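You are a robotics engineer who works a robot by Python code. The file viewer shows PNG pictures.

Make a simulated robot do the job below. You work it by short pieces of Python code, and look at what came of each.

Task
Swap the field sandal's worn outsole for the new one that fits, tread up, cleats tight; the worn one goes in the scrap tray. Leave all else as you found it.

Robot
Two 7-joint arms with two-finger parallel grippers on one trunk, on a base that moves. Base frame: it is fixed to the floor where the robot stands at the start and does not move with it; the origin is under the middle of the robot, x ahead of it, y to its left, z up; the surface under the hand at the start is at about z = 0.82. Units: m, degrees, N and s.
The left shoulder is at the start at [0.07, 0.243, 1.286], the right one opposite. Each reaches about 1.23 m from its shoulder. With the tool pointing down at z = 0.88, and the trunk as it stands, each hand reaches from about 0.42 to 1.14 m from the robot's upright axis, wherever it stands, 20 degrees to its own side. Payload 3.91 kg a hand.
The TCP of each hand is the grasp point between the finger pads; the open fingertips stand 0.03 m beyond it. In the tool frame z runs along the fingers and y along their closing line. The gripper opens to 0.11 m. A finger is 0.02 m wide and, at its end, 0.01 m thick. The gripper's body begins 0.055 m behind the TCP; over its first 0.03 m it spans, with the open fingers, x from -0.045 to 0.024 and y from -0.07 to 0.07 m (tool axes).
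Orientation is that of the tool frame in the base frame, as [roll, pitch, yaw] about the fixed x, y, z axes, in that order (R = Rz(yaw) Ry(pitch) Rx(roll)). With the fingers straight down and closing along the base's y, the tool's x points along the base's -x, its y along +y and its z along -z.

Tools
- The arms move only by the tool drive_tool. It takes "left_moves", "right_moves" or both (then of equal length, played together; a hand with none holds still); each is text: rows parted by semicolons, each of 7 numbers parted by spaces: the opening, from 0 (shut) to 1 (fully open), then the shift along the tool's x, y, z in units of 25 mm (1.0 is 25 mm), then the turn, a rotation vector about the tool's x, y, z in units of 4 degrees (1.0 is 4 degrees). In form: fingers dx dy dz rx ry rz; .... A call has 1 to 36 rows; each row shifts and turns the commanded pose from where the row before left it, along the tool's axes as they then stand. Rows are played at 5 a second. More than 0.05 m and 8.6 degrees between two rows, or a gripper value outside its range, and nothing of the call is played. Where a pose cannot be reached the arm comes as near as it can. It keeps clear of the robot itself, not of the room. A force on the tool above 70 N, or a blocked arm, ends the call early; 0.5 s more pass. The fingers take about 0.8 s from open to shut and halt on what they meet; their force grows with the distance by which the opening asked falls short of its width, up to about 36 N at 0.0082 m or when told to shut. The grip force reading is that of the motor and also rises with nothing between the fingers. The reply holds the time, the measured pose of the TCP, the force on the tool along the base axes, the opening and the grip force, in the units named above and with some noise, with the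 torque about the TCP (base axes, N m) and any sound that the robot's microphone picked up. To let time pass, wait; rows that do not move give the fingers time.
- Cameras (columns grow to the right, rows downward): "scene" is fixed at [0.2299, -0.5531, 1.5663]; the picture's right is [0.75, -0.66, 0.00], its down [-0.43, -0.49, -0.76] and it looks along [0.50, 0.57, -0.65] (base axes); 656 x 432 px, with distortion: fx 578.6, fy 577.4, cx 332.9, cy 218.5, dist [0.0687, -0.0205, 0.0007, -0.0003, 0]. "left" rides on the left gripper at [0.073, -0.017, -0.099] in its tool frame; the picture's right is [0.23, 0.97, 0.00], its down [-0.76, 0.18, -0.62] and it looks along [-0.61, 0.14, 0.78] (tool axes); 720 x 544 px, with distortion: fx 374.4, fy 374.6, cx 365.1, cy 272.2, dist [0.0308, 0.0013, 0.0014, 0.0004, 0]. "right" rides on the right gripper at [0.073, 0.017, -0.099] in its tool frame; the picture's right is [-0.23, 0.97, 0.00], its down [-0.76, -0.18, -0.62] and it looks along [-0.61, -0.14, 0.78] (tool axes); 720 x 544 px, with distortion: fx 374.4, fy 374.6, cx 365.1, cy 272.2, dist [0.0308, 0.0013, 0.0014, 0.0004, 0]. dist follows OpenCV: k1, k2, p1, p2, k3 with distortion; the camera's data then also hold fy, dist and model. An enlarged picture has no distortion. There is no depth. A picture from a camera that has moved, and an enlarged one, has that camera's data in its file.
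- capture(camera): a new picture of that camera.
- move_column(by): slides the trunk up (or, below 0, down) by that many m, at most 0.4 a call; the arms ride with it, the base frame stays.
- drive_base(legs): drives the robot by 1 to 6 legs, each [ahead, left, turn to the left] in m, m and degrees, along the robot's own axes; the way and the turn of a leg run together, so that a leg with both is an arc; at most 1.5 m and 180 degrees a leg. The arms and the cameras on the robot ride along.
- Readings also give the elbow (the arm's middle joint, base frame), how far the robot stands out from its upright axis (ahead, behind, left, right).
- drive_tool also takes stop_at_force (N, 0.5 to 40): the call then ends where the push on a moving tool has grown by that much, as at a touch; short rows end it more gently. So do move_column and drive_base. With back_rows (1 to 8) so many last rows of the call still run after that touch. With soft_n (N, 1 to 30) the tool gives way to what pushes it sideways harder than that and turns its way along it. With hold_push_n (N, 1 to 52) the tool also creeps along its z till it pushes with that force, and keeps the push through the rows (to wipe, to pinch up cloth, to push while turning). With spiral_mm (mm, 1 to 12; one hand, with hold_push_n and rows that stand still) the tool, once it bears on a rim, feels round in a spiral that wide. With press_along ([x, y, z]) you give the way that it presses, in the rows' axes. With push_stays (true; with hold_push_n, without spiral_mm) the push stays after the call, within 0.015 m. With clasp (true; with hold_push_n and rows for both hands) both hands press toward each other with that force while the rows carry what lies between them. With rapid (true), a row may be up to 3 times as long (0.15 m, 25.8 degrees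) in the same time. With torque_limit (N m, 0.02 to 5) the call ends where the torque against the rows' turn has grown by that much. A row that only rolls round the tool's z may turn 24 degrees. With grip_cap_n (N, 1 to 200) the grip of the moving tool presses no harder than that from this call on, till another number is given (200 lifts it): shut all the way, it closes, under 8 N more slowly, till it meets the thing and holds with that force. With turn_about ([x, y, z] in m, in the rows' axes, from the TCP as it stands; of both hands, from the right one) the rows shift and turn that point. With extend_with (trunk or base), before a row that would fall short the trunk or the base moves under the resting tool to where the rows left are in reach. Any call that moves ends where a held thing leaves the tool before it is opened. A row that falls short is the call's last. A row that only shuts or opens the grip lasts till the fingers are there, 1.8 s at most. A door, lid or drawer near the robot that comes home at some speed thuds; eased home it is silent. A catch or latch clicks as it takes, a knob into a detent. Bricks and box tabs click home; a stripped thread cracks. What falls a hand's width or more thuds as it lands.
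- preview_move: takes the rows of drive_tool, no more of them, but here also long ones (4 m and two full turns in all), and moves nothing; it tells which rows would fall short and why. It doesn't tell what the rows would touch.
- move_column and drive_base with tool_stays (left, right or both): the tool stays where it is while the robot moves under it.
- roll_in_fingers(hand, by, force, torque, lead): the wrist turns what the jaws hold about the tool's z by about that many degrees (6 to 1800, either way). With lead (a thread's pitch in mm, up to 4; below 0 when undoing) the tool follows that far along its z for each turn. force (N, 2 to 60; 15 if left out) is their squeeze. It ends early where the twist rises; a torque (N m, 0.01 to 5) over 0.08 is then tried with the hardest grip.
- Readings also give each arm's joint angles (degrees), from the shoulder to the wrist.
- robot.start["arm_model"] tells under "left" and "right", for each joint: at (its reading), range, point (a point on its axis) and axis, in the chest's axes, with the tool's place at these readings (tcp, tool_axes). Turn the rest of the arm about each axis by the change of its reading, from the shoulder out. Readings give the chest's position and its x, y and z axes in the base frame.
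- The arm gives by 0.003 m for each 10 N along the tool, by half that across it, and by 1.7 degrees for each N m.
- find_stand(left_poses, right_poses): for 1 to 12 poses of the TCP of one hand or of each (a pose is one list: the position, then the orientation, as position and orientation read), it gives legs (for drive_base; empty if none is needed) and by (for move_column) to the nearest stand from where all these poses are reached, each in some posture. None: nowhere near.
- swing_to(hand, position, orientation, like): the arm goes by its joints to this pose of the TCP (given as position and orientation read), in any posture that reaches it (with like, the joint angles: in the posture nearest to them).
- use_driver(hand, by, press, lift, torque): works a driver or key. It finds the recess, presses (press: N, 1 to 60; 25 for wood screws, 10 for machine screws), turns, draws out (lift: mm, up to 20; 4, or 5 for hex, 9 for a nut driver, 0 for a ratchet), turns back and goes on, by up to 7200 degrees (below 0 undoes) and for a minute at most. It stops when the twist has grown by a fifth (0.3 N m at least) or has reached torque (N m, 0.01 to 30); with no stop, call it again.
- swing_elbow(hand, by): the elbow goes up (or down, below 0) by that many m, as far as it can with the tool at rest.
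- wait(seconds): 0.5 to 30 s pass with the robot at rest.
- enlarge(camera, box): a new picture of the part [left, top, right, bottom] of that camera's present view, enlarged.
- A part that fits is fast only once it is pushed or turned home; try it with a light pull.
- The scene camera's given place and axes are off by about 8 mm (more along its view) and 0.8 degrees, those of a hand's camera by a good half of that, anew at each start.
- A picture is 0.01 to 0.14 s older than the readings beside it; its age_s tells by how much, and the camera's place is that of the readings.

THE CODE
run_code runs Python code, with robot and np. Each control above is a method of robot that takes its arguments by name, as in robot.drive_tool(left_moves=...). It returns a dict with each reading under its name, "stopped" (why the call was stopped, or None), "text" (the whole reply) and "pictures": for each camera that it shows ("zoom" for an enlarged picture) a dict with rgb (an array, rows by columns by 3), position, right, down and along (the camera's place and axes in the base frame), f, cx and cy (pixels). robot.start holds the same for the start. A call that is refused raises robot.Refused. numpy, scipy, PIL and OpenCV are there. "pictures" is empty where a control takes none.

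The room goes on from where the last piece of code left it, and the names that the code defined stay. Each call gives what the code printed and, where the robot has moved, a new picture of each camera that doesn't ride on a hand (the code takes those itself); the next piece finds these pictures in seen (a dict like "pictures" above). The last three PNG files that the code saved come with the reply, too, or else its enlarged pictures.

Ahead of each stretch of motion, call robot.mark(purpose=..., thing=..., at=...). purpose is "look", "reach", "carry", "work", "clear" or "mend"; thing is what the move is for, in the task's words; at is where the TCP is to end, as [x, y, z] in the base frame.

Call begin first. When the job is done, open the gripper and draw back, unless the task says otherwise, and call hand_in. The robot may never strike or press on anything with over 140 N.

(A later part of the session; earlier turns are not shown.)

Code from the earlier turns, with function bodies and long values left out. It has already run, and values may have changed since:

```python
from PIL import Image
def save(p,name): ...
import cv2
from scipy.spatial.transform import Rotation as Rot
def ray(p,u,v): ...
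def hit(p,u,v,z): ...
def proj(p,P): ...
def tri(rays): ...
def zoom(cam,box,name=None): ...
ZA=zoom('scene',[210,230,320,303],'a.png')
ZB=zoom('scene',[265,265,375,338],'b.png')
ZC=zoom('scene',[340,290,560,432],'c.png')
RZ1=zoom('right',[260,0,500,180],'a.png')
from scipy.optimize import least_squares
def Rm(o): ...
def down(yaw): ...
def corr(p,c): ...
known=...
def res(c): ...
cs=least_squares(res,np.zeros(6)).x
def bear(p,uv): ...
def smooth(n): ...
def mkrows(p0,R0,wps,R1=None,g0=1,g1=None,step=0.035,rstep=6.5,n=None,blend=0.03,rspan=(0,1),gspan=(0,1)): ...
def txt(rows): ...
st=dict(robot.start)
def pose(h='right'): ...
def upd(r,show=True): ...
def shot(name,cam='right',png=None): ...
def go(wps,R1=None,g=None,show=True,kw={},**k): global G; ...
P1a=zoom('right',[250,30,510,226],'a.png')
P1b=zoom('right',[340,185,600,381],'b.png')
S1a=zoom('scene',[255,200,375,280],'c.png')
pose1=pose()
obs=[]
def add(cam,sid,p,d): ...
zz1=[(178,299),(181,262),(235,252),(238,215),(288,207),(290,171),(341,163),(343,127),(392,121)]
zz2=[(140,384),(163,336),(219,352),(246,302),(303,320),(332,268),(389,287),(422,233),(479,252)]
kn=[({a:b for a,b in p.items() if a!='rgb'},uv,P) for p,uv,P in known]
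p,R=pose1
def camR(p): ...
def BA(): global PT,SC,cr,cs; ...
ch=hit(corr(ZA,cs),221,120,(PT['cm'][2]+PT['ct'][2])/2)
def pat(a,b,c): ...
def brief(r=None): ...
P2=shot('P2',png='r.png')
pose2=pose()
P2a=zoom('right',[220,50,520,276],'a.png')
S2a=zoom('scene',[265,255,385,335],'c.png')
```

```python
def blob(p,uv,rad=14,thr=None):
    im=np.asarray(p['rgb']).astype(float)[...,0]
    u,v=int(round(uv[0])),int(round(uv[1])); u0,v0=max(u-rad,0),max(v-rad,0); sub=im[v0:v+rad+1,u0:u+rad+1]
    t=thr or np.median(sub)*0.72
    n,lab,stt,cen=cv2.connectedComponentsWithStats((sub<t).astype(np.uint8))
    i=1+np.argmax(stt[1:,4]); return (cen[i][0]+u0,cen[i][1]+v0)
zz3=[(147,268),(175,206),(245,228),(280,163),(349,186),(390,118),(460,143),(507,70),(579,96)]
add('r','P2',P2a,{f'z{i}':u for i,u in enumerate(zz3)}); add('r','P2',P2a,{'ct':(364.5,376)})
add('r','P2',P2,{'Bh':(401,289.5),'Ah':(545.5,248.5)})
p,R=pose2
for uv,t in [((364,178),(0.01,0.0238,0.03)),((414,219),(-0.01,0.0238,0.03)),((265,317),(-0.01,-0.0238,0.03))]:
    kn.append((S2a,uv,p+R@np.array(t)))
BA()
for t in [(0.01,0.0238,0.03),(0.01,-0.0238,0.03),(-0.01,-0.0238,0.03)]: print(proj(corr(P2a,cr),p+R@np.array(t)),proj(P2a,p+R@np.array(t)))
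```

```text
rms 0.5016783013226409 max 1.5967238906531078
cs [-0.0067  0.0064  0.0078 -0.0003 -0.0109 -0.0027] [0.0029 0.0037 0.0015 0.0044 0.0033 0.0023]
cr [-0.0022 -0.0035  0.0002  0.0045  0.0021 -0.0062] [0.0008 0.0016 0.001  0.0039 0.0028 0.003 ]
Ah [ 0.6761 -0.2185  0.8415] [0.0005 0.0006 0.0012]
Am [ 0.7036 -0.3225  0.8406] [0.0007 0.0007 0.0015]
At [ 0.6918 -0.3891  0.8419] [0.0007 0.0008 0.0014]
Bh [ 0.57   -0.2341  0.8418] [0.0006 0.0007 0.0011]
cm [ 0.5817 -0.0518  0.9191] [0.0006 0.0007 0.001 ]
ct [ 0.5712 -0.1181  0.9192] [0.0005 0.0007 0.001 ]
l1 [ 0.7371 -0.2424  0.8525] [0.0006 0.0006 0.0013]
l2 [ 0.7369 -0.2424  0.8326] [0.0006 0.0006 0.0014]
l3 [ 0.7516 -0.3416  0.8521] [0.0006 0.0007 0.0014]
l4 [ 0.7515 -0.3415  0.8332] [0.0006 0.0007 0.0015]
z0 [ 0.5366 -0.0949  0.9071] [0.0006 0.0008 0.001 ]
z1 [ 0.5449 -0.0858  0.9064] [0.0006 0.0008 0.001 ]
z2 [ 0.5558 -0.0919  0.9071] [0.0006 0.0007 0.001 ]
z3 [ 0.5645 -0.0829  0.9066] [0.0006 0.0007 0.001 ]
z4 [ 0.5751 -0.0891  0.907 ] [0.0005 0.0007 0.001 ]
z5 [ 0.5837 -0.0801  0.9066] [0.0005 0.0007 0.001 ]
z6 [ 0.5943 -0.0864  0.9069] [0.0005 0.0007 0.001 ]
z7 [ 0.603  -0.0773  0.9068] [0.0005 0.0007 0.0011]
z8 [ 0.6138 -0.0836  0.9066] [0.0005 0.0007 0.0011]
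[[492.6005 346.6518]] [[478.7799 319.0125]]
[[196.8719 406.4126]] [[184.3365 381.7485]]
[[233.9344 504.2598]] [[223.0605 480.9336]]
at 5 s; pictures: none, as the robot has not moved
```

```python
def now(n=4):
    rs=[robot.capture(camera='right') for _ in range(n)]
    if 'right_position' in rs[0]:
        upd(rs[-1],False); st['right_position']=list(np.round(np.mean([r['right_position'] for r in rs],0),5))
    return rs
rs=now(); print(rs[0]['text']); print([r['pictures']['right']['position'] for r in rs])
go([[0.5712,-0.1181,0.9392]],down(90),g=0.36,show=False,step=0.008,kw=dict(stop_at_force=8)); brief()
P3a=zoom('right',[240,130,520,341],'a.png')
S3a=zoom('scene',[265,255,385,335],'c.png')
```

```text
taken
[array([ 0.5883, -0.0459,  1.0654]), array([ 0.5883, -0.0459,  1.0654]), array([ 0.5883, -0.0459,  1.0654]), array([ 0.5883, -0.0459,  1.0654])]
{'stopped': None, 'time_s': 6.8, 'position': [0.5724, -0.1174, 0.9379], 'orientation': [179.9, 0.2, 90.0], 'force': [-0.2, -0.2, -0.6], 'moment': [0.0, 0.01, 0.02], 'gripper_width': 0.0406, 'grasp_force': 0.0, 'joint angles': [61.0, 45.1, -76.7, 127.3, -111.3, 95.8, -11.4], 'elbow': [0.4308, -0.5964, 1.0969]}
at 7 s; pictures: scene, a.png, c.png
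```

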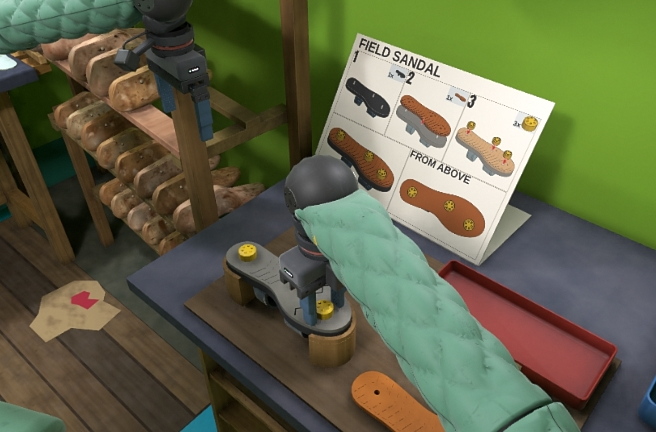

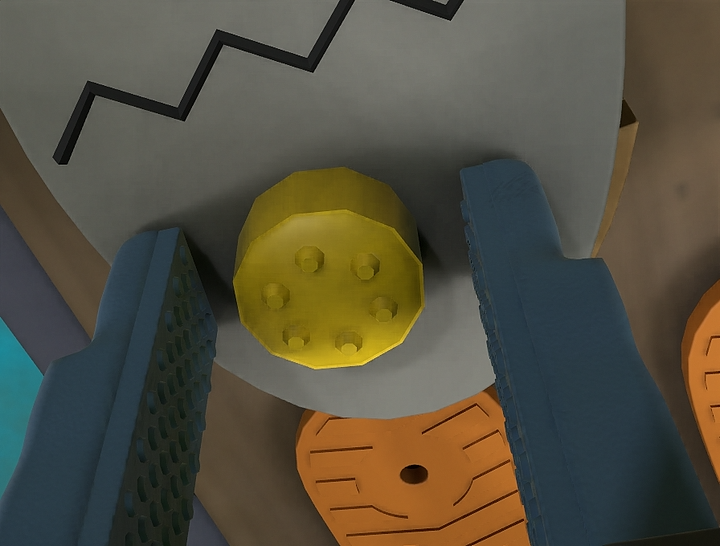

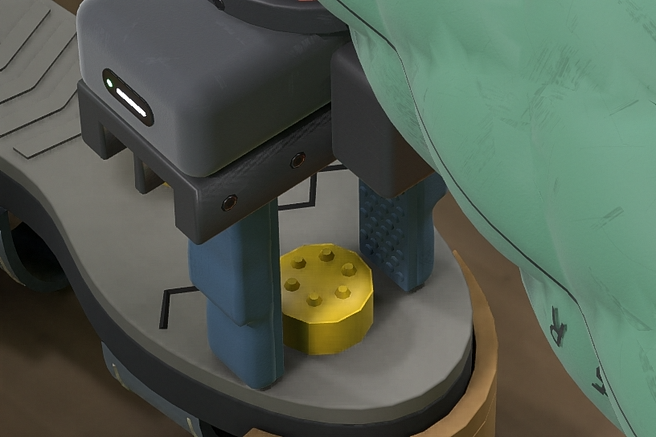

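```python
add('r','P3',P3a,{'z0':(61,160),'z1':(93,88),'z2':(181,112),'z3':(221,36),'z4':(310,63),'ct':(329,292),'Bh':(414,474)})
robot.mark(purpose='work',thing='toe cleat',at=[0.5712,-0.1181,0.939])
go([[0.5712,-0.1181,0.9388]],down(90),g=0.22,show=False,n=3); brief()
r=upd(robot.roll_in_fingers(hand='right',by=-360,force=25,torque=1.0,lead=-1.5),False); brief()
P4a=zoom('right',[240,130,520,341],'a.png')
S4a=zoom('scene',[265,255,385,335],'c.png')
```

```text
{'stopped': None, 'time_s': 7.9, 'position': [0.5704, -0.1173, 0.939], 'orientation': [-180.0, 0.2, 90.4], 'force': [-0.2, -0.1, -1.6], 'moment': [-0.01, -0.03, -0.04], 'gripper_width': 0.0269, 'grasp_force': 10.6, 'joint angles': [61.0, 45.1, -76.7, 127.4, -111.2, 95.9, -11.5], 'elbow': [0.4308, -0.5964, 1.0969]}
{'stopped': None, 'time_s': 33.4, 'position': [0.5719, -0.1182, 0.9408], 'orientation': [-179.8, -0.3, 89.9], 'force': [-0.7, 0.6, 0.5], 'moment': [0.01, 0.01, -0.02], 'gripper_width': 0.0415, 'grasp_force': 0.1, 'joint angles': [57.5, 44.5, -72.3, 127.3, -112.1, 98.4, -12.4], 'elbow': [0.4238, -0.5945, 1.0763]}
  >> right_mean force: [0.02, 0.27, -0.53]
  >> fingers rolled: -360.0
  >> strokes: 4
at 33 s; pictures: scene, a.png, c.png
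```

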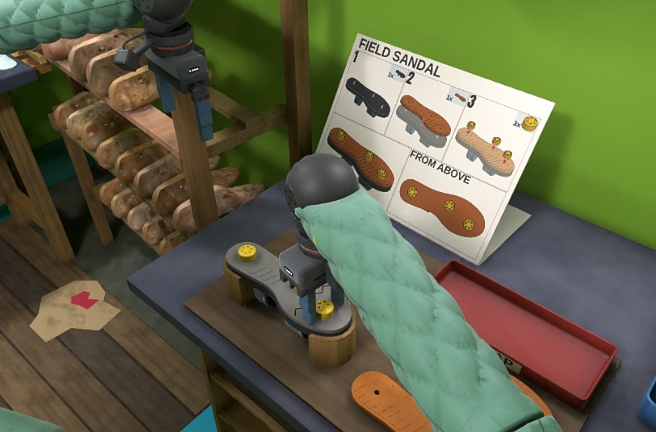

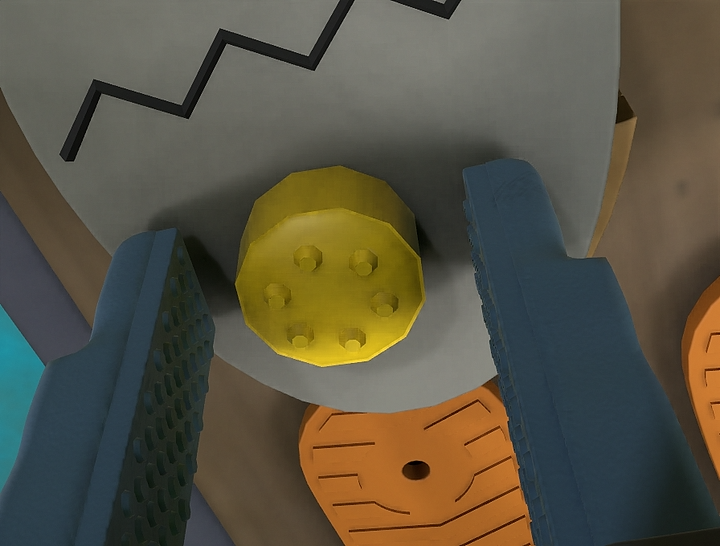

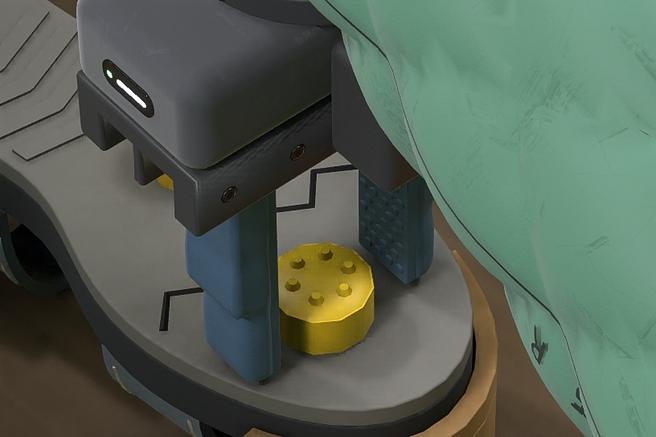

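```python
def shift(a,b,box,m=12):
    A=cv2.cvtColor(np.asarray(a['rgb']),cv2.COLOR_RGB2GRAY).astype(np.float32);B=cv2.cvtColor(np.asarray(b['rgb']),cv2.COLOR_RGB2GRAY).astype(np.float32)
    l,t,r,bt=box; T=cv2.resize(A[t:bt,l:r],None,fx=5,fy=5,interpolation=cv2.INTER_CUBIC); W=cv2.resize(B[t-m:bt+m,l-m:r+m],None,fx=5,fy=5,interpolation=cv2.INTER_CUBIC)
    c=cv2.matchTemplate(W,T,cv2.TM_CCOEFF_NORMED); y,x=np.unravel_index(c.argmax(),c.shape); return x/5-m,y/5-m,float(c.max())
print('crack',shift(S3a,S4a,(150,280,184,336)),shift(S3a,S4a,(284,165,330,215)))
print('cleat',shift(S3a,S4a,(284,246,358,312)))
print('stand',shift(S3a,S4a,(450,240,500,330)))
def side(ps,box,k=4,name='a.png'):
    Image.fromarray(np.hstack([cv2.resize(np.asarray(p['rgb'])[box[1]:box[3],box[0]:box[2]],None,fx=k,fy=k,interpolation=cv2.INTER_CUBIC) for p in ps])).save(name)
side([S3a,S4a],(255,225,395,375))
```

```text
crack (np.float64(0.1999999999999993), np.float64(2.0), 0.993640661239624) (np.float64(-0.40000000000000036), np.float64(1.5999999999999996), 0.7417242527008057)
cleat (np.float64(-0.40000000000000036), np.float64(-0.8000000000000007), 0.929124653339386)
stand (np.float64(0.5999999999999996), np.float64(10.8), 0.7385112047195435)
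at 33 s; pictures: a.png
```

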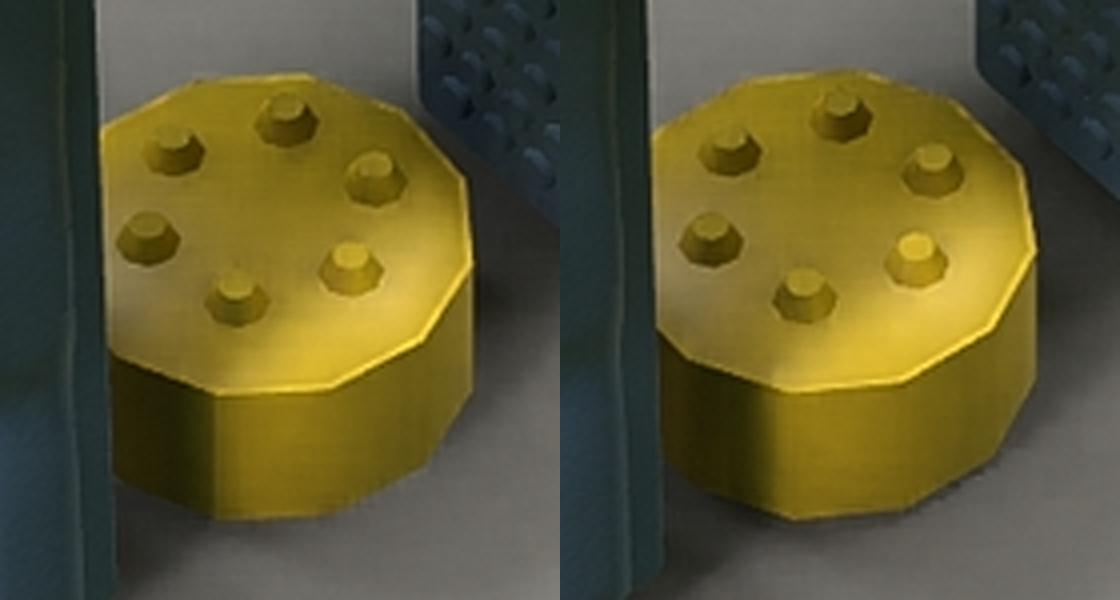

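```python
import time
t0=time.time()
r=upd(robot.roll_in_fingers(hand='right',by=-1800,force=15,lead=-1.1),False); brief()
P5a=zoom('right',[240,130,520,341],'a.png')
S5a=zoom('scene',[265,255,385,335],'c.png')
print(time.time()-t0)
```

```text
{'stopped': 'it has come off its thread and is still held', 'time_s': 81.9, 'position': [0.5722, -0.1193, 0.95], 'orientation': [179.8, -0.1, -129.8], 'force': [-0.2, 0.2, 0.7], 'moment': [0.0, 0.04, 0.01], 'gripper_width': 0.0265, 'grasp_force': 13.3, 'joint angles': [68.1, 46.0, -83.3, 127.6, -107.9, 91.7, -149.8], 'elbow': [0.4419, -0.6067, 1.1383]}
  >> fingers rolled: -860.0
  >> strokes: 6
  >> stopped: it has come off its thread and is still held
33.973291873931885
at 82 s; pictures: scene, a.png, c.png
```

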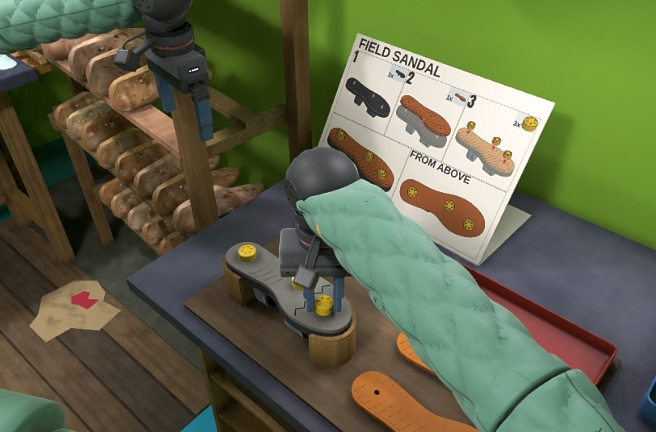

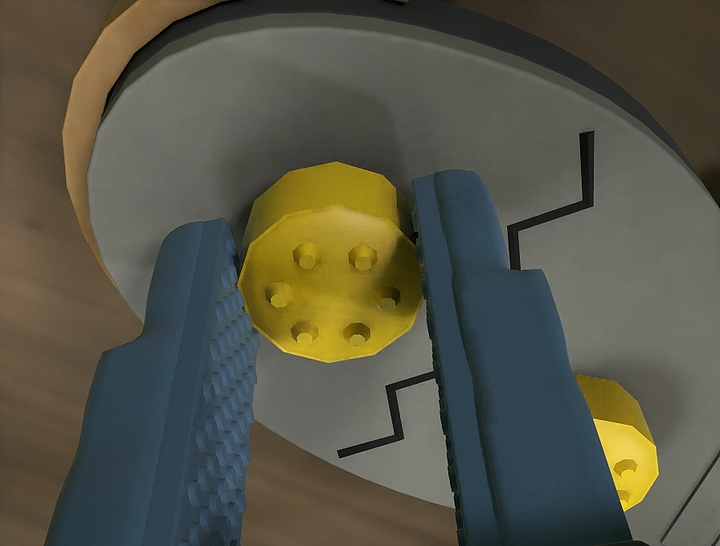

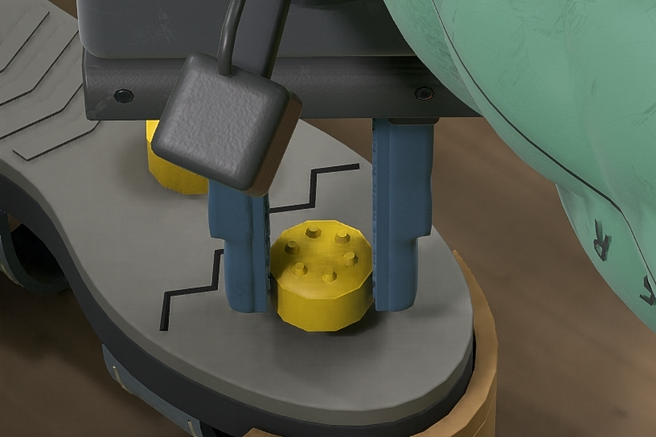

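```python
add('r','P4',P4a,{'y0':(67,157),'y1':(98,86),'y2':(185,110),'y3':(224,35),'y4':(312,62),'Bh':(416,470)})
add('r','P5',P5a,{'y0':(587,133),'y1':(587,203),'y2':(514,230),'y6':(391,388),'y7':(398,436),'y8':(339,454)})
add('s','S',S5a,{'y0':(164,330),'y1':(167,294),'y2':(216,285),'y4':(312,205),'y5':(314,172),'y8':(358,166)} and {'y0':(164,330),'y1':(167,294),'y2':(216,285),'y6':(312,205),'y7':(314,172),'y8':(358,166)})
G=(0.0265-0.0035)/0.11
spots={'toe':[0.705,-0.085],'mid':[0.705,-0.02],'heel':[0.705,0.045]}
robot.mark(purpose='carry',thing='toe cleat',at=[0.705,-0.085,0.865])
p,R=pose()
G=0.19
go([[p[0],p[1],0.985],[0.705,-0.085,0.985],[0.705,-0.085,0.878]],down(160),show=False,step=0.016,rspan=(0.1,0.9),blend=0.04); brief()
print(zoom('right',[240,130,520,341],'a.png')['position'])
```

```text
{'stopped': None, 'time_s': 85.5, 'position': [0.7042, -0.0842, 0.8781], 'orientation': [-180.0, 0.1, 160.2], 'force': [0.5, 0.0, 0.0], 'moment': [0.02, 0.02, 0.0], 'gripper_width': 0.0264, 'grasp_force': 20.7, 'joint angles': [62.8, 36.8, -79.3, 107.2, -113.0, 90.3, -92.0], 'elbow': [0.4762, -0.5384, 1.0862]}
[ 0.6412 -0.0443  0.9774]
at 86 s; pictures: scene, a.png
```

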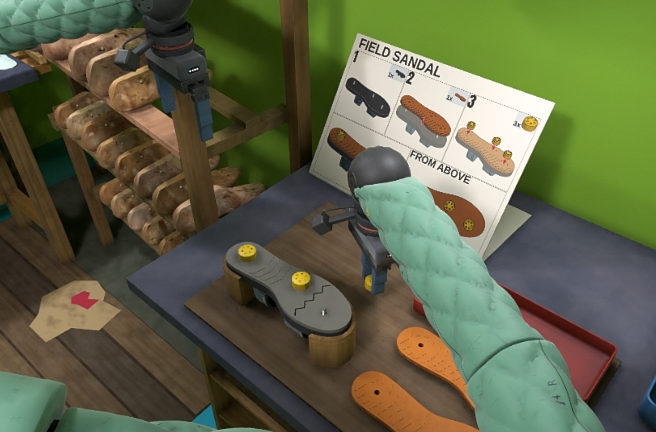

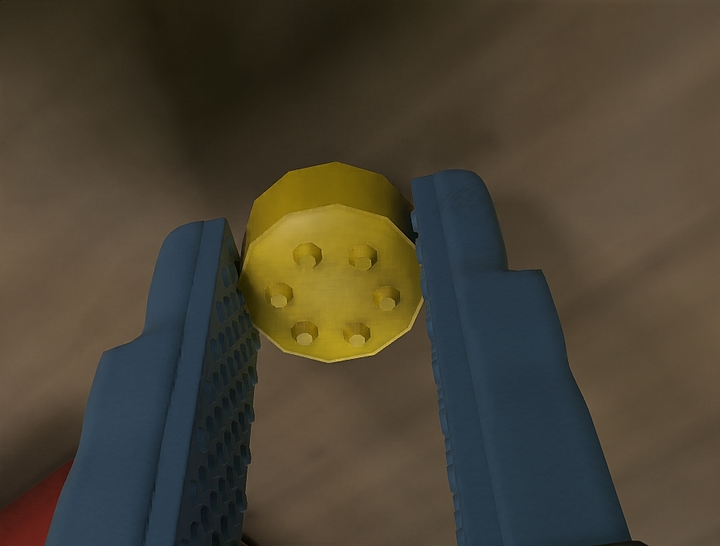

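```python
go([[0.7045,-0.0845,0.860]],down(160),show=False,step=0.002,kw=dict(stop_at_force=3)); brief()
_=zoom('right',[240,130,520,341],'a.png')
S6a=zoom('scene',[290,255,400,330],'c.png')
```

```text
{'stopped': "stopped in row 10 (right hand): the force on the tool changed by as much as was asked; the commanded pose now lies on the row's line, as far along as the tool got", 'time_s': 88.4, 'position': [0.7054, -0.0852, 0.8626], 'orientation': [-179.8, 0.1, 159.8], 'force': [0.9, -0.2, 1.6], 'moment': [0.02, 0.0, -0.02], 'gripper_width': 0.0264, 'grasp_force': 20.9, 'joint angles': [62.0, 36.6, -79.8, 106.4, -113.9, 89.3, -91.9], 'elbow': [0.4778, -0.5356, 1.0787]}
  >> stopped in row 10 (right hand): the force on the tool changed by as much as was asked; the commanded pose now lies on the row's line, as far along as the tool got
at 88 s; pictures: scene, a.png, c.png
```

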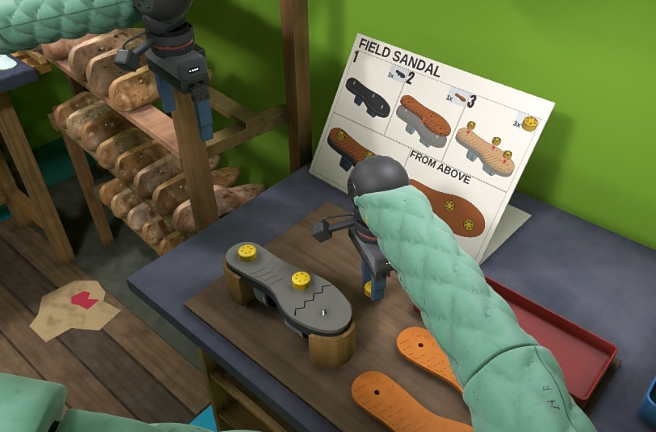

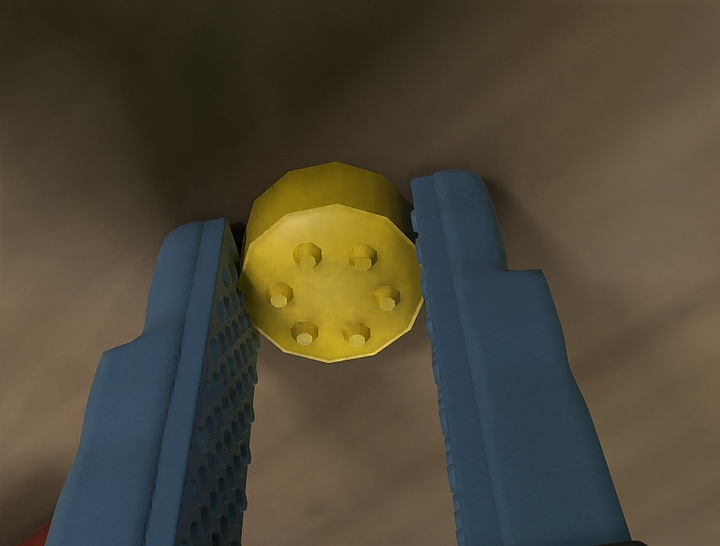

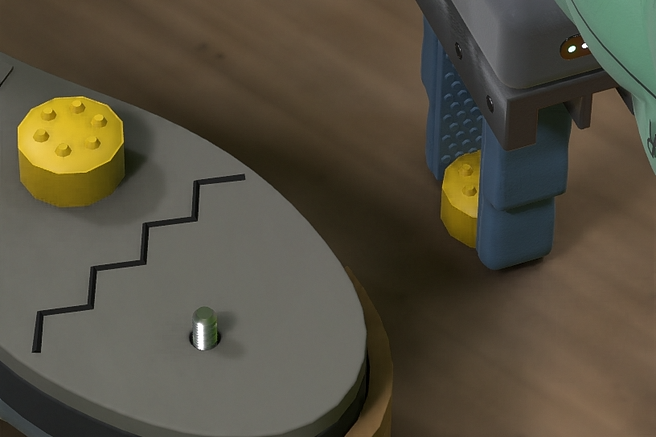

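```python
import io,contextlib
with contextlib.redirect_stdout(io.StringIO()) as f_: BA()
print(f_.getvalue()[:330]); print(PT['cm'],PT['ct'],PT['y1'],PT['z1'])
spots['toe']=list(st['right_position'][:2])
CMD=None
def start_pose():
    p,R=pose()
    if CMD is not None and np.linalg.norm(CMD[0]-p)<0.004 and np.degrees(Rot.from_matrix(CMD[1].T@R).magnitude())<1.5:
        return 0.6*CMD[0]+0.4*p, CMD[1]@Rot.from_rotvec(0.4*Rot.from_matrix(CMD[1].T@R).as_rotvec()).as_matrix()
    return p,R
def go(wps,R1=None,g=None,kw={},pre=[],post=[],left=None,**k):
    global G,CMD
    p,R=start_pose()
    rows=[[x,0,0,0,0,0,0] for x in pre]
    g0=pre[-1] if pre else G
    g1=g0 if g is None else g
    if R1 is None: R1=R
    rows+=mkrows(p,R,wps,R1,g0,g1,**k)+[[x,0,0,0,0,0,0] for x in post]
    a=dict(kw)
    if left is not None:
        pl,Rl=pose('left'); a['left_moves']=txt(mkrows(pl,Rl,left,Rl,1,1,n=len(rows)))
    r=upd(robot.drive_tool(right_moves=txt(rows),**a),False); G=rows[-1][0]
    CMD=None if r['stopped'] else (np.array(wps[-1],float),R1)
    brief(); return r
cm=hit(corr(S6a,cs),71,134,PT['cm'][2]); print(cm)
p,R=pose()
robot.mark(purpose='reach',thing='middle cleat',at=[cm[0],cm[1],0.939])
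go([[p[0],p[1],0.985],[cm[0],cm[1],0.99],[cm[0],cm[1],0.962]],down(80),pre=[0.36,0.38],step=0.018,rspan=(0.15,0.95),blend=0.04)
P7a=zoom('right',[240,100,520,311],'a.png')
```

```text
rms 0.47968358868883226 max 1.812756524657382
cs [-0.0065  0.0077  0.0085  0.0013 -0.011  -0.0031] [0.0027 0.0029 0.0011 0.0035 0.003  0.0017]
cr [-0.0015 -0.0046  0.      0.0015  0.0011 -0.0068] [0.0004 0.0007 0.0008 0.0027 0.0023 0.0024]
Ah [ 0.6764 -0.2183  0.8416] [0.0004 0.0004 0.001 ]
Am [ 0.7037 -0.3222  0.8408] [0.0006 0
[ 0.5822 -0.0515  0.9187] [ 0.5717 -0.1179  0.9188] [ 0.5449 -0.0863  0.907 ] [ 0.5454 -0.0857  0.9061]
[ 0.5822 -0.0517  0.9187]
{'stopped': None, 'time_s': 92.9, 'position': [0.5809, -0.0518, 0.9622], 'orientation': [-179.7, -0.2, 79.9], 'force': [1.2, -0.3, 0.2], 'moment': [0.01, 0.02, 0.02], 'gripper_width': 0.0423, 'grasp_force': 0.1, 'joint angles': [60.7, 36.7, -73.6, 124.4, -110.7, 100.8, 2.4], 'elbow': [0.4724, -0.5378, 1.0737]}
at 93 s; pictures: scene, a.png
```

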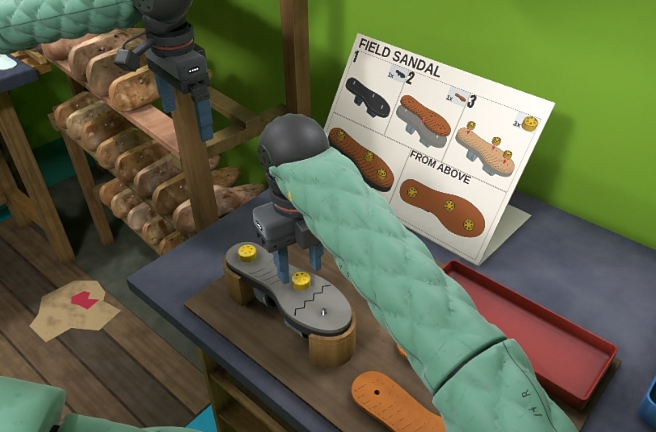

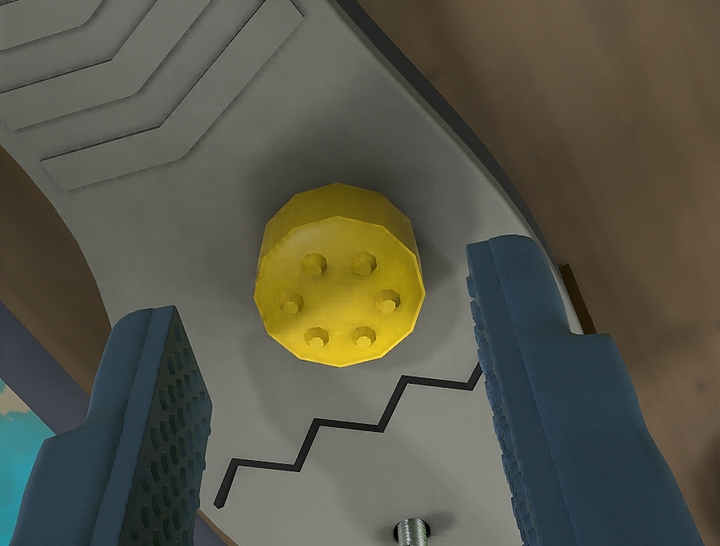

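```python
c=hit(corr(P7a,cr),339.5,295,0.9187); print(c)
c=(c+cm)/2
go([[c[0],c[1],0.939]],down(80),step=0.007,kw=dict(stop_at_force=8))
if not st['stopped'] and np.linalg.norm(pose()[0][:2]-c[:2])<0.002:
    robot.mark(purpose='work',thing='middle cleat',at=[c[0],c[1],0.95])
    r=upd(robot.roll_in_fingers(hand='right',by=-1800,force=25,torque=1.0,lead=-1.1),False); CMD=None; brief()
P8a=zoom('right',[240,130,520,341],'a.png')
S8a=zoom('scene',[245,235,375,345],'c.png')
```

```text
[ 0.581  -0.0538  0.9187]
{'stopped': None, 'time_s': 94.4, 'position': [0.5803, -0.0513, 0.9371], 'orientation': [179.6, -0.2, 80.0], 'force': [0.6, 0.2, 2.2], 'moment': [0.0, -0.01, -0.01], 'gripper_width': 0.0426, 'grasp_force': 0.0, 'joint angles': [59.3, 36.9, -74.9, 123.9, -113.4, 99.3, 1.6], 'elbow': [0.4648, -0.5388, 1.0629]}
{'stopped': 'it has come off its thread and is still held', 'time_s': 101.2, 'position': [0.5816, -0.052, 0.9418], 'orientation': [-179.8, 0.1, -119.8], 'force': [0.0, -0.2, -3.3], 'moment': [-0.03, -0.03, -0.02], 'gripper_width': 0.0266, 'grasp_force': 21.6, 'joint angles': [74.1, 38.3, -90.7, 123.9, -107.1, 88.1, -154.2], 'elbow': [0.4994, -0.5472, 1.1656]}
  >> fingers rolled: -160.0
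  >> strokes: 2
  >> stopped: it has come off its thread and is still held
at 101 s; pictures: scene, a.png, c.png
```

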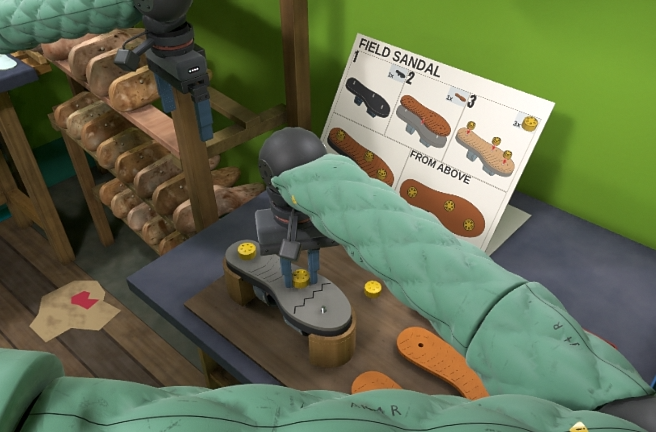

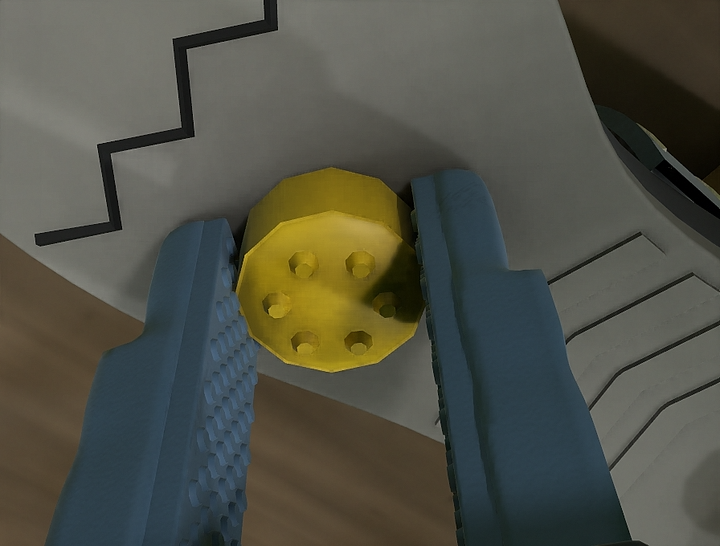

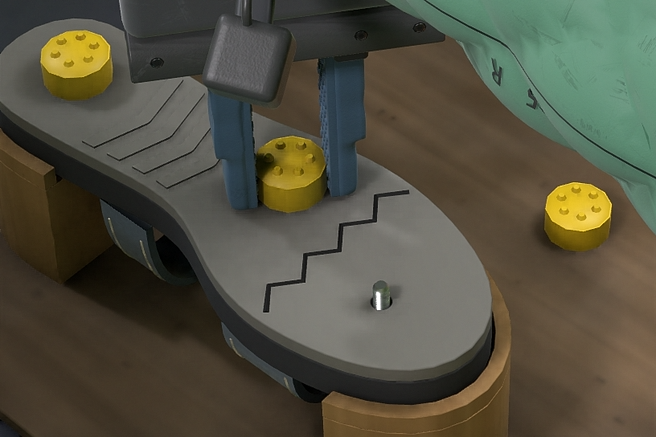

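```python
G=0.19
p,R=pose()
robot.mark(purpose='mend',thing='sandal',at=[p[0],p[1],0.9378])
go([[p[0],p[1],0.9375]],n=3,kw=dict(stop_at_force=6))
S8b=zoom('scene',[245,235,375,345],'c.png')
def turnrows(g,deg):
    s=np.sign(deg); a=abs(deg); n=int(np.ceil((a-24)/23.9))
    if a<=24: L=[a/2,a/2]
    else: L=[12]+[(a-24)/n]*n+[12]
    return [[g,0,0,0,0,0,s*x/4] for x in L]
def undo_rows(back,fwd,rise):
    return [[0.35,0,0,0,0,0,0],[0.35,0,0,-rise/0.025,0,0,1.5]]+turnrows(0.35,back-6)+[[0.2,0,0,0,0,0,0]]+turnrows(0.2,-fwd)
print(robot.preview_move(right_moves=txt(undo_rows(285,285,0.0009)))['text'])
```

```text
{'stopped': None, 'time_s': 102.3, 'position': [0.5815, -0.0512, 0.9382], 'orientation': [-179.8, 0.1, -119.8], 'force': [-0.3, 0.7, -1.4], 'moment': [0.13, 0.01, -0.06], 'gripper_width': 0.0266, 'grasp_force': 21.3, 'joint angles': [73.8, 38.3, -90.8, 123.8, -107.4, 87.9, -154.3], 'elbow': [0.4981, -0.5494, 1.1614]}
every row is in reach
at 102 s; pictures: scene, c.png
```

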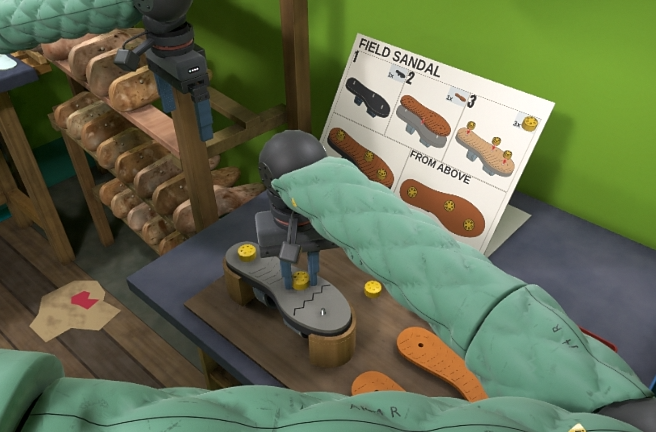

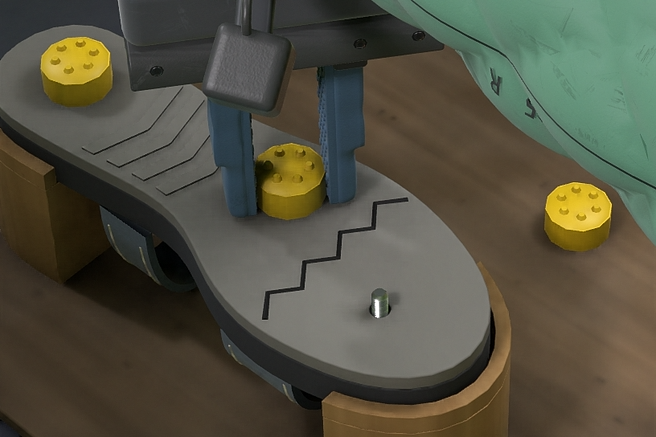

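```python
def rowsgo(rows,**kw):
    global G,CMD
    r=upd(robot.drive_tool(right_moves=txt(rows),**kw),False); G=rows[-1][0]; CMD=None; brief(); return r
robot.mark(purpose='work',thing='middle cleat',at=[0.5815,-0.052,0.943])
rowsgo(undo_rows(270,270,0.0016))
P9a=zoom('right',[240,130,520,341],'a.png')
S9a=zoom('scene',[245,235,375,345],'c.png')
```

```text
{'stopped': None, 'time_s': 109.6, 'position': [0.5814, -0.0506, 0.9418], 'orientation': [-180.0, 0.3, -119.8], 'force': [-1.5, -1.8, 2.0], 'moment': [0.13, 0.16, -0.03], 'gripper_width': 0.0262, 'grasp_force': 17.3, 'joint angles': [80.1, 38.0, -97.4, 123.8, -104.7, 82.9, -153.1], 'elbow': [0.5098, -0.5456, 1.2065]}
at 110 s; pictures: scene, a.png, c.png
```

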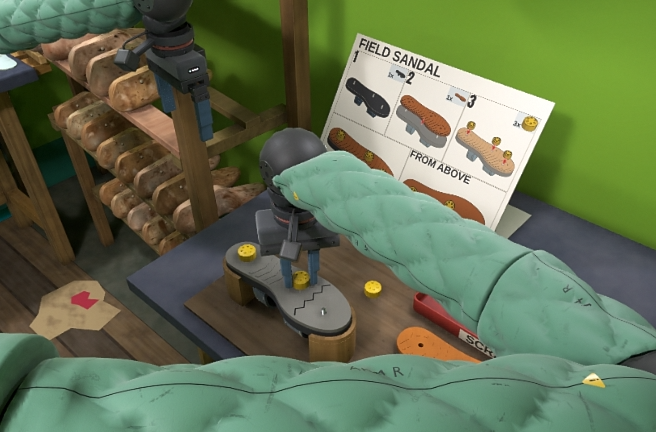

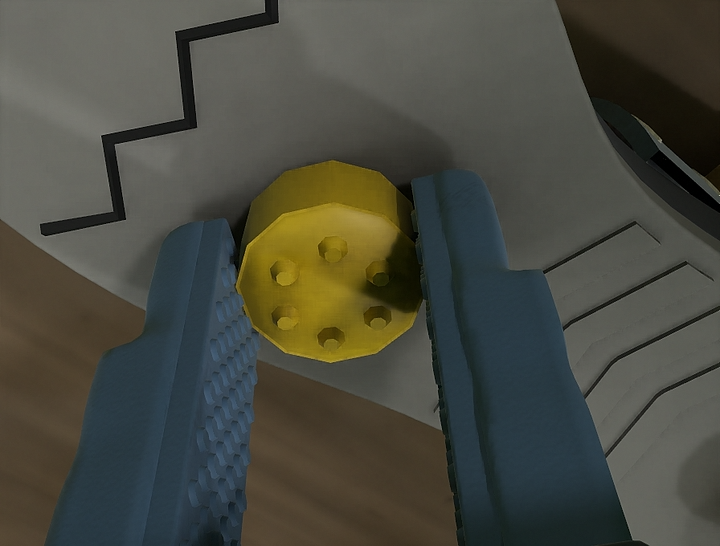

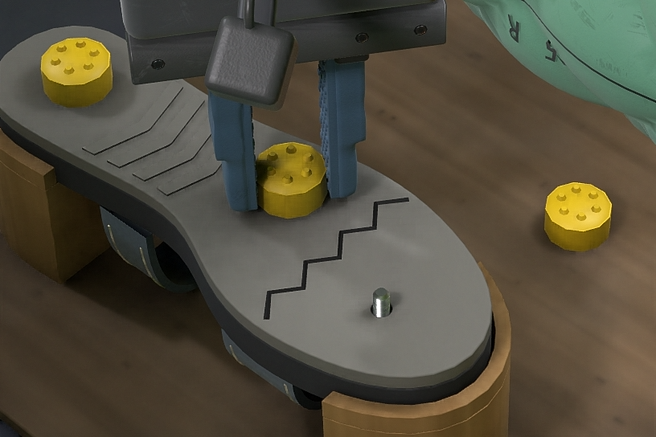

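```python
def undo_stroke(back,fwd,target):
    p,R=pose(); d=np.array(target)-p; d[:2]*=0.5; d[2]=max(d[2],0)
    rows=undo_rows(back,fwd,0); rows[1][1:4]=list(R.T@d/0.025)
    return rowsgo(rows)
for back,fwd,z in [(300,270,0.9405),(270,270,0.9413),(270,290,0.9421)]:
    r=undo_stroke(back,fwd,[0.5815,-0.0518,z])
    if r['stopped'] or np.linalg.norm(r['right_force'])>10: break
P9a=zoom('right',[240,130,520,341],'a.png')
S9a=zoom('scene',[245,235,375,345],'c.png')
```

```text
{'stopped': None, 'time_s': 117.2, 'position': [0.5811, -0.0534, 0.9404], 'orientation': [179.8, 0.3, -149.8], 'force': [-1.2, -0.9, 1.3], 'moment': [0.04, 0.0, 0.0], 'gripper_width': 0.0262, 'grasp_force': 18.1, 'joint angles': [80.0, 38.1, -97.4, 123.9, -104.8, 82.9, -123.1], 'elbow': [0.5164, -0.5472, 1.2026]}
{'stopped': None, 'time_s': 124.5, 'position': [0.5826, -0.0512, 0.9407], 'orientation': [179.9, 0.4, -149.8], 'force': [-0.4, -0.6, 1.0], 'moment': [0.04, 0.13, -0.01], 'gripper_width': 0.0262, 'grasp_force': 17.4, 'joint angles': [80.6, 37.9, -98.0, 123.9, -104.6, 82.5, -122.8], 'elbow': [0.5108, -0.5481, 1.2085]}
{'stopped': None, 'time_s': 132.0, 'position': [0.5811, -0.0518, 0.9428], 'orientation': [-179.9, 0.3, -129.5], 'force': [0.6, 0.3, 1.8], 'moment': [-0.01, -0.03, 0.0], 'gripper_width': 0.0262, 'grasp_force': 17.9, 'joint angles': [81.9, 37.8, -99.3, 124.0, -104.0, 81.5, -142.7], 'elbow': [0.5128, -0.5445, 1.2181]}
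at 132 s; pictures: scene, a.png, c.png
```

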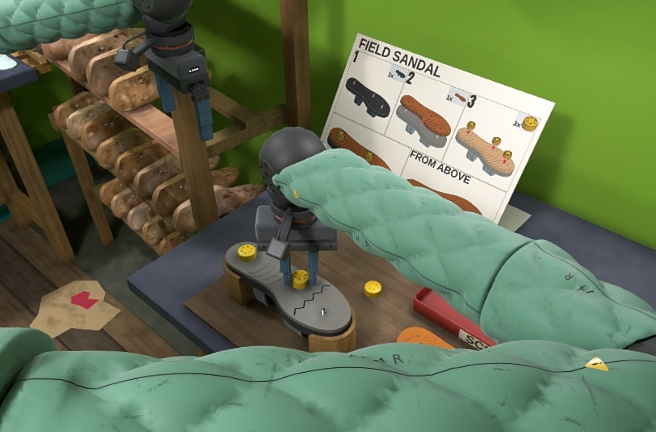

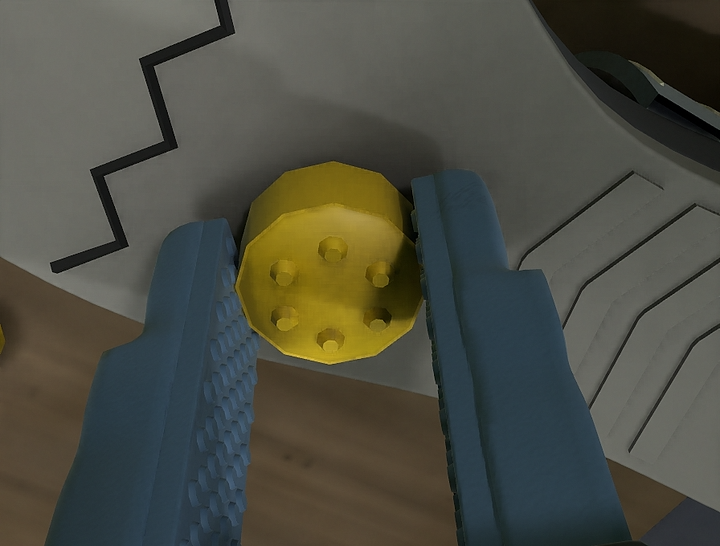

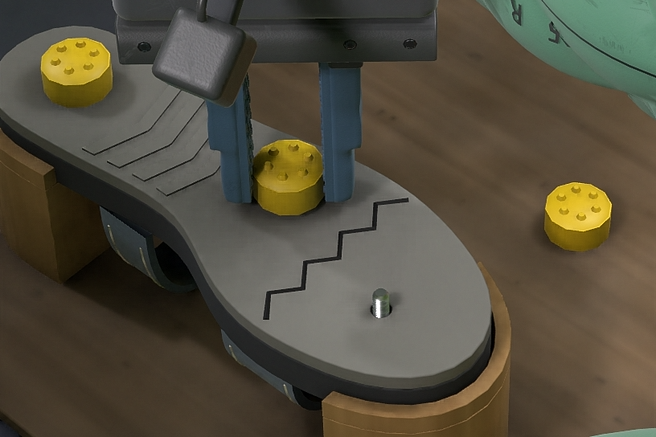

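```python
robot.mark(purpose='carry',thing='middle cleat',at=[0.705,-0.02,0.863])
p,R=pose()
go([[p[0],p[1],p[2]+0.004]],n=2)
S9b=zoom('scene',[245,235,375,345],'c.png')
print('crack',shift(S9a,S9b,(255,240,350,325)),'heel',shift(S9a,S9b,(35,32,118,112)),'cleat',shift(S9a,S9b,(258,138,320,190)))
```

```text
{'stopped': None, 'time_s': 132.6, 'position': [0.5814, -0.0523, 0.9474], 'orientation': [179.9, 0.2, -129.8], 'force': [-0.1, 0.6, -0.6], 'moment': [0.0, 0.03, -0.02], 'gripper_width': 0.0262, 'grasp_force': 17.2, 'joint angles': [82.1, 37.9, -99.0, 124.1, -103.7, 81.7, -142.5], 'elbow': [0.5129, -0.5446, 1.2208]}
crack (np.float64(-0.1999999999999993), np.float64(0.1999999999999993), 0.9925051331520081) heel (np.float64(0.0), np.float64(0.0), 0.9976506233215332) cleat (np.float64(0.5999999999999996), np.float64(-7.0), 0.9737520813941956)
at 133 s; pictures: scene, c.png
```

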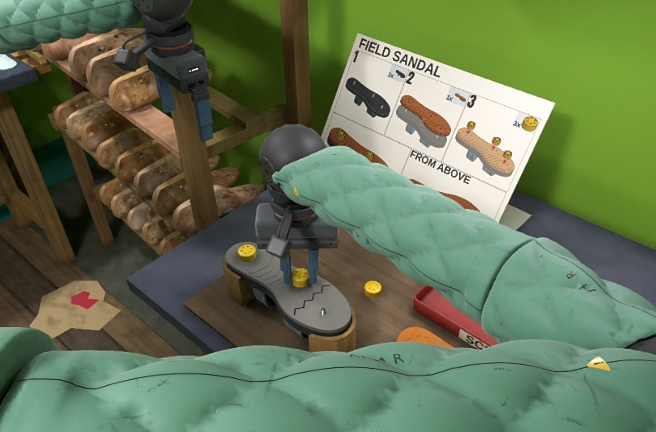

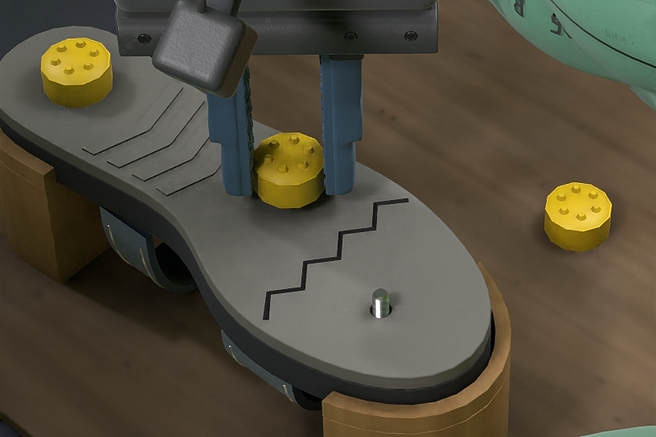

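```python
p,R=start_pose()
x,y=0.708,-0.015
go([[p[0],p[1],0.985],[x,y,0.985],[x,y,0.872]],down(120),step=0.016,rstep=6.8,rspan=(0.07,0.95),blend=0.04)
go([[x,y,0.859]],down(120),step=0.002,kw=dict(stop_at_force=3))
spots['mid']=list(st['right_position'][:2])
S10=zoom('scene',[215,225,345,312],'c.png')
_=zoom('right',[240,130,520,341],'a.png')
p,R=pose()
rows=mkrows(p,R,[[p[0],p[1],0.99]],n=1,g0=.38)+mkrows([p[0],p[1],0.99],R,[[0.555,0.053,0.99]],down(-20),n=3,g0=.38)+mkrows([0.555,0.053,0.99],down(-20),[[0.555,0.053,0.945]],n=1,g0=.38)+turnrows(.3,-270)
print(robot.preview_move(right_moves=txt(rows))['text'])
```

```text
{'stopped': None, 'time_s': 137.6, 'position': [0.7075, -0.0159, 0.8733], 'orientation': [-180.0, -0.1, 120.0], 'force': [0.9, 0.8, -0.5], 'moment': [-0.02, 0.01, -0.01], 'gripper_width': 0.0262, 'grasp_force': 17.4, 'joint angles': [74.1, 30.4, -93.9, 103.7, -106.7, 81.5, -45.1], 'elbow': [0.5332, -0.4837, 1.1532]}
{'stopped': "stopped in row 7 (right hand): the force on the tool changed by as much as was asked; the commanded pose now lies on the row's line, as far along as the tool got", 'time_s': 139.8, 'position': [0.7097, -0.0162, 0.861], 'orientation': [-179.9, -0.1, 119.5], 'force': [-0.5, -0.6, 0.6], 'moment': [0.0, 0.01, 0.04], 'gripper_width': 0.0262, 'grasp_force': 17.6, 'joint angles': [73.4, 30.1, -94.2, 102.9, -107.4, 81.0, -44.8], 'elbow': [0.5338, -0.48, 1.1476]}
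  >> stopped in row 7 (right hand): the force on the tool changed by as much as was asked; the commanded pose now lies on the row's line, as far along as the tool got
every row is in reach
at 140 s; pictures: scene, c.png, a.png
```

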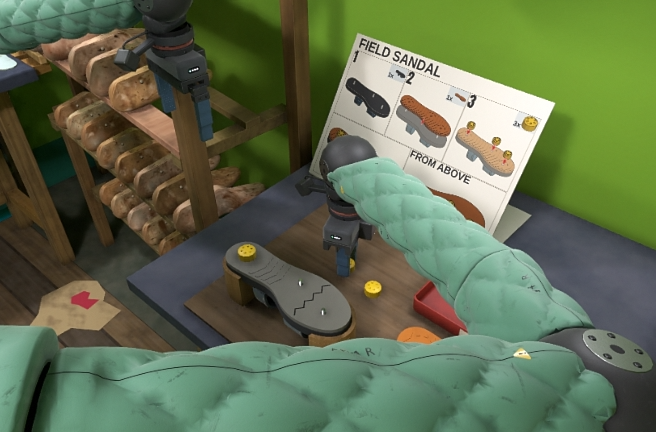

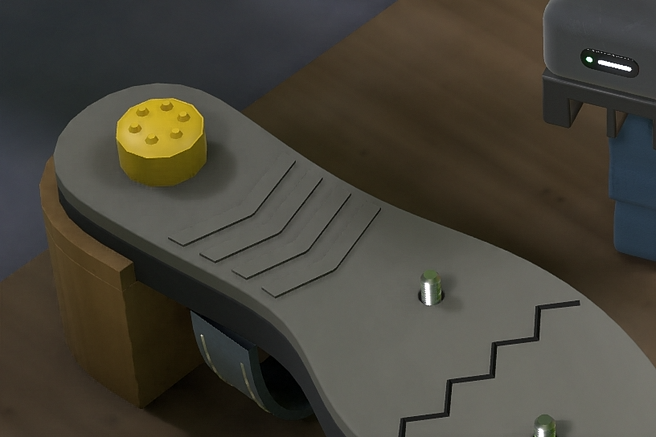

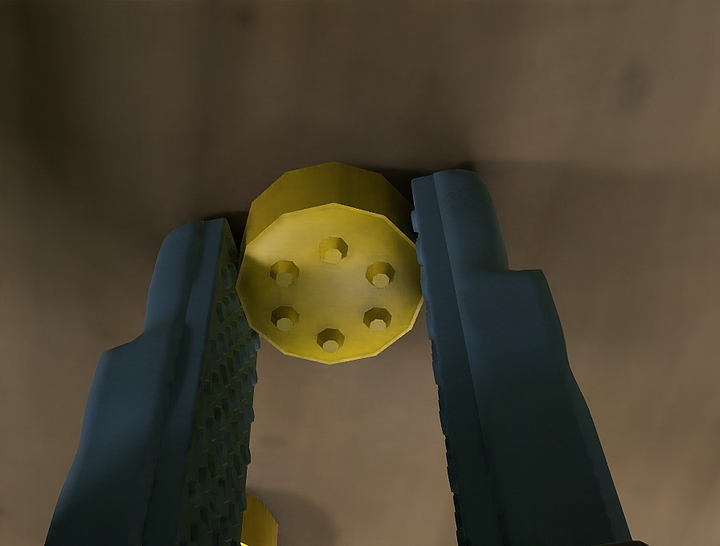

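```python
ch=hit(corr(S10,cs),161,127.5,0.9187); print(ch)
p,R=pose()
robot.mark(purpose='reach',thing='heel cleat',at=[ch[0],ch[1],0.939])
go([[p[0],p[1],0.985],[ch[0],ch[1],0.985],[ch[0],ch[1],0.960]],down(-40),pre=[0.36,0.38],step=0.018,rstep=6.8,rspan=(0.08,1),blend=0.04)
P11a=zoom('right',[240,100,520,311],'a.png')
```

```text
[0.5544 0.0524 0.9187]
{'stopped': None, 'time_s': 146.6, 'position': [0.5524, 0.0525, 0.9595], 'orientation': [179.9, -0.3, -39.4], 'force': [-1.2, -0.5, 0.1], 'moment': [-0.01, 0.01, -0.03], 'gripper_width': 0.0424, 'grasp_force': 0.1, 'joint angles': [65.2, 25.7, -80.6, 121.9, -110.7, 100.1, 132.0], 'elbow': [0.5275, -0.4434, 1.0819]}
at 147 s; pictures: scene, a.png
```

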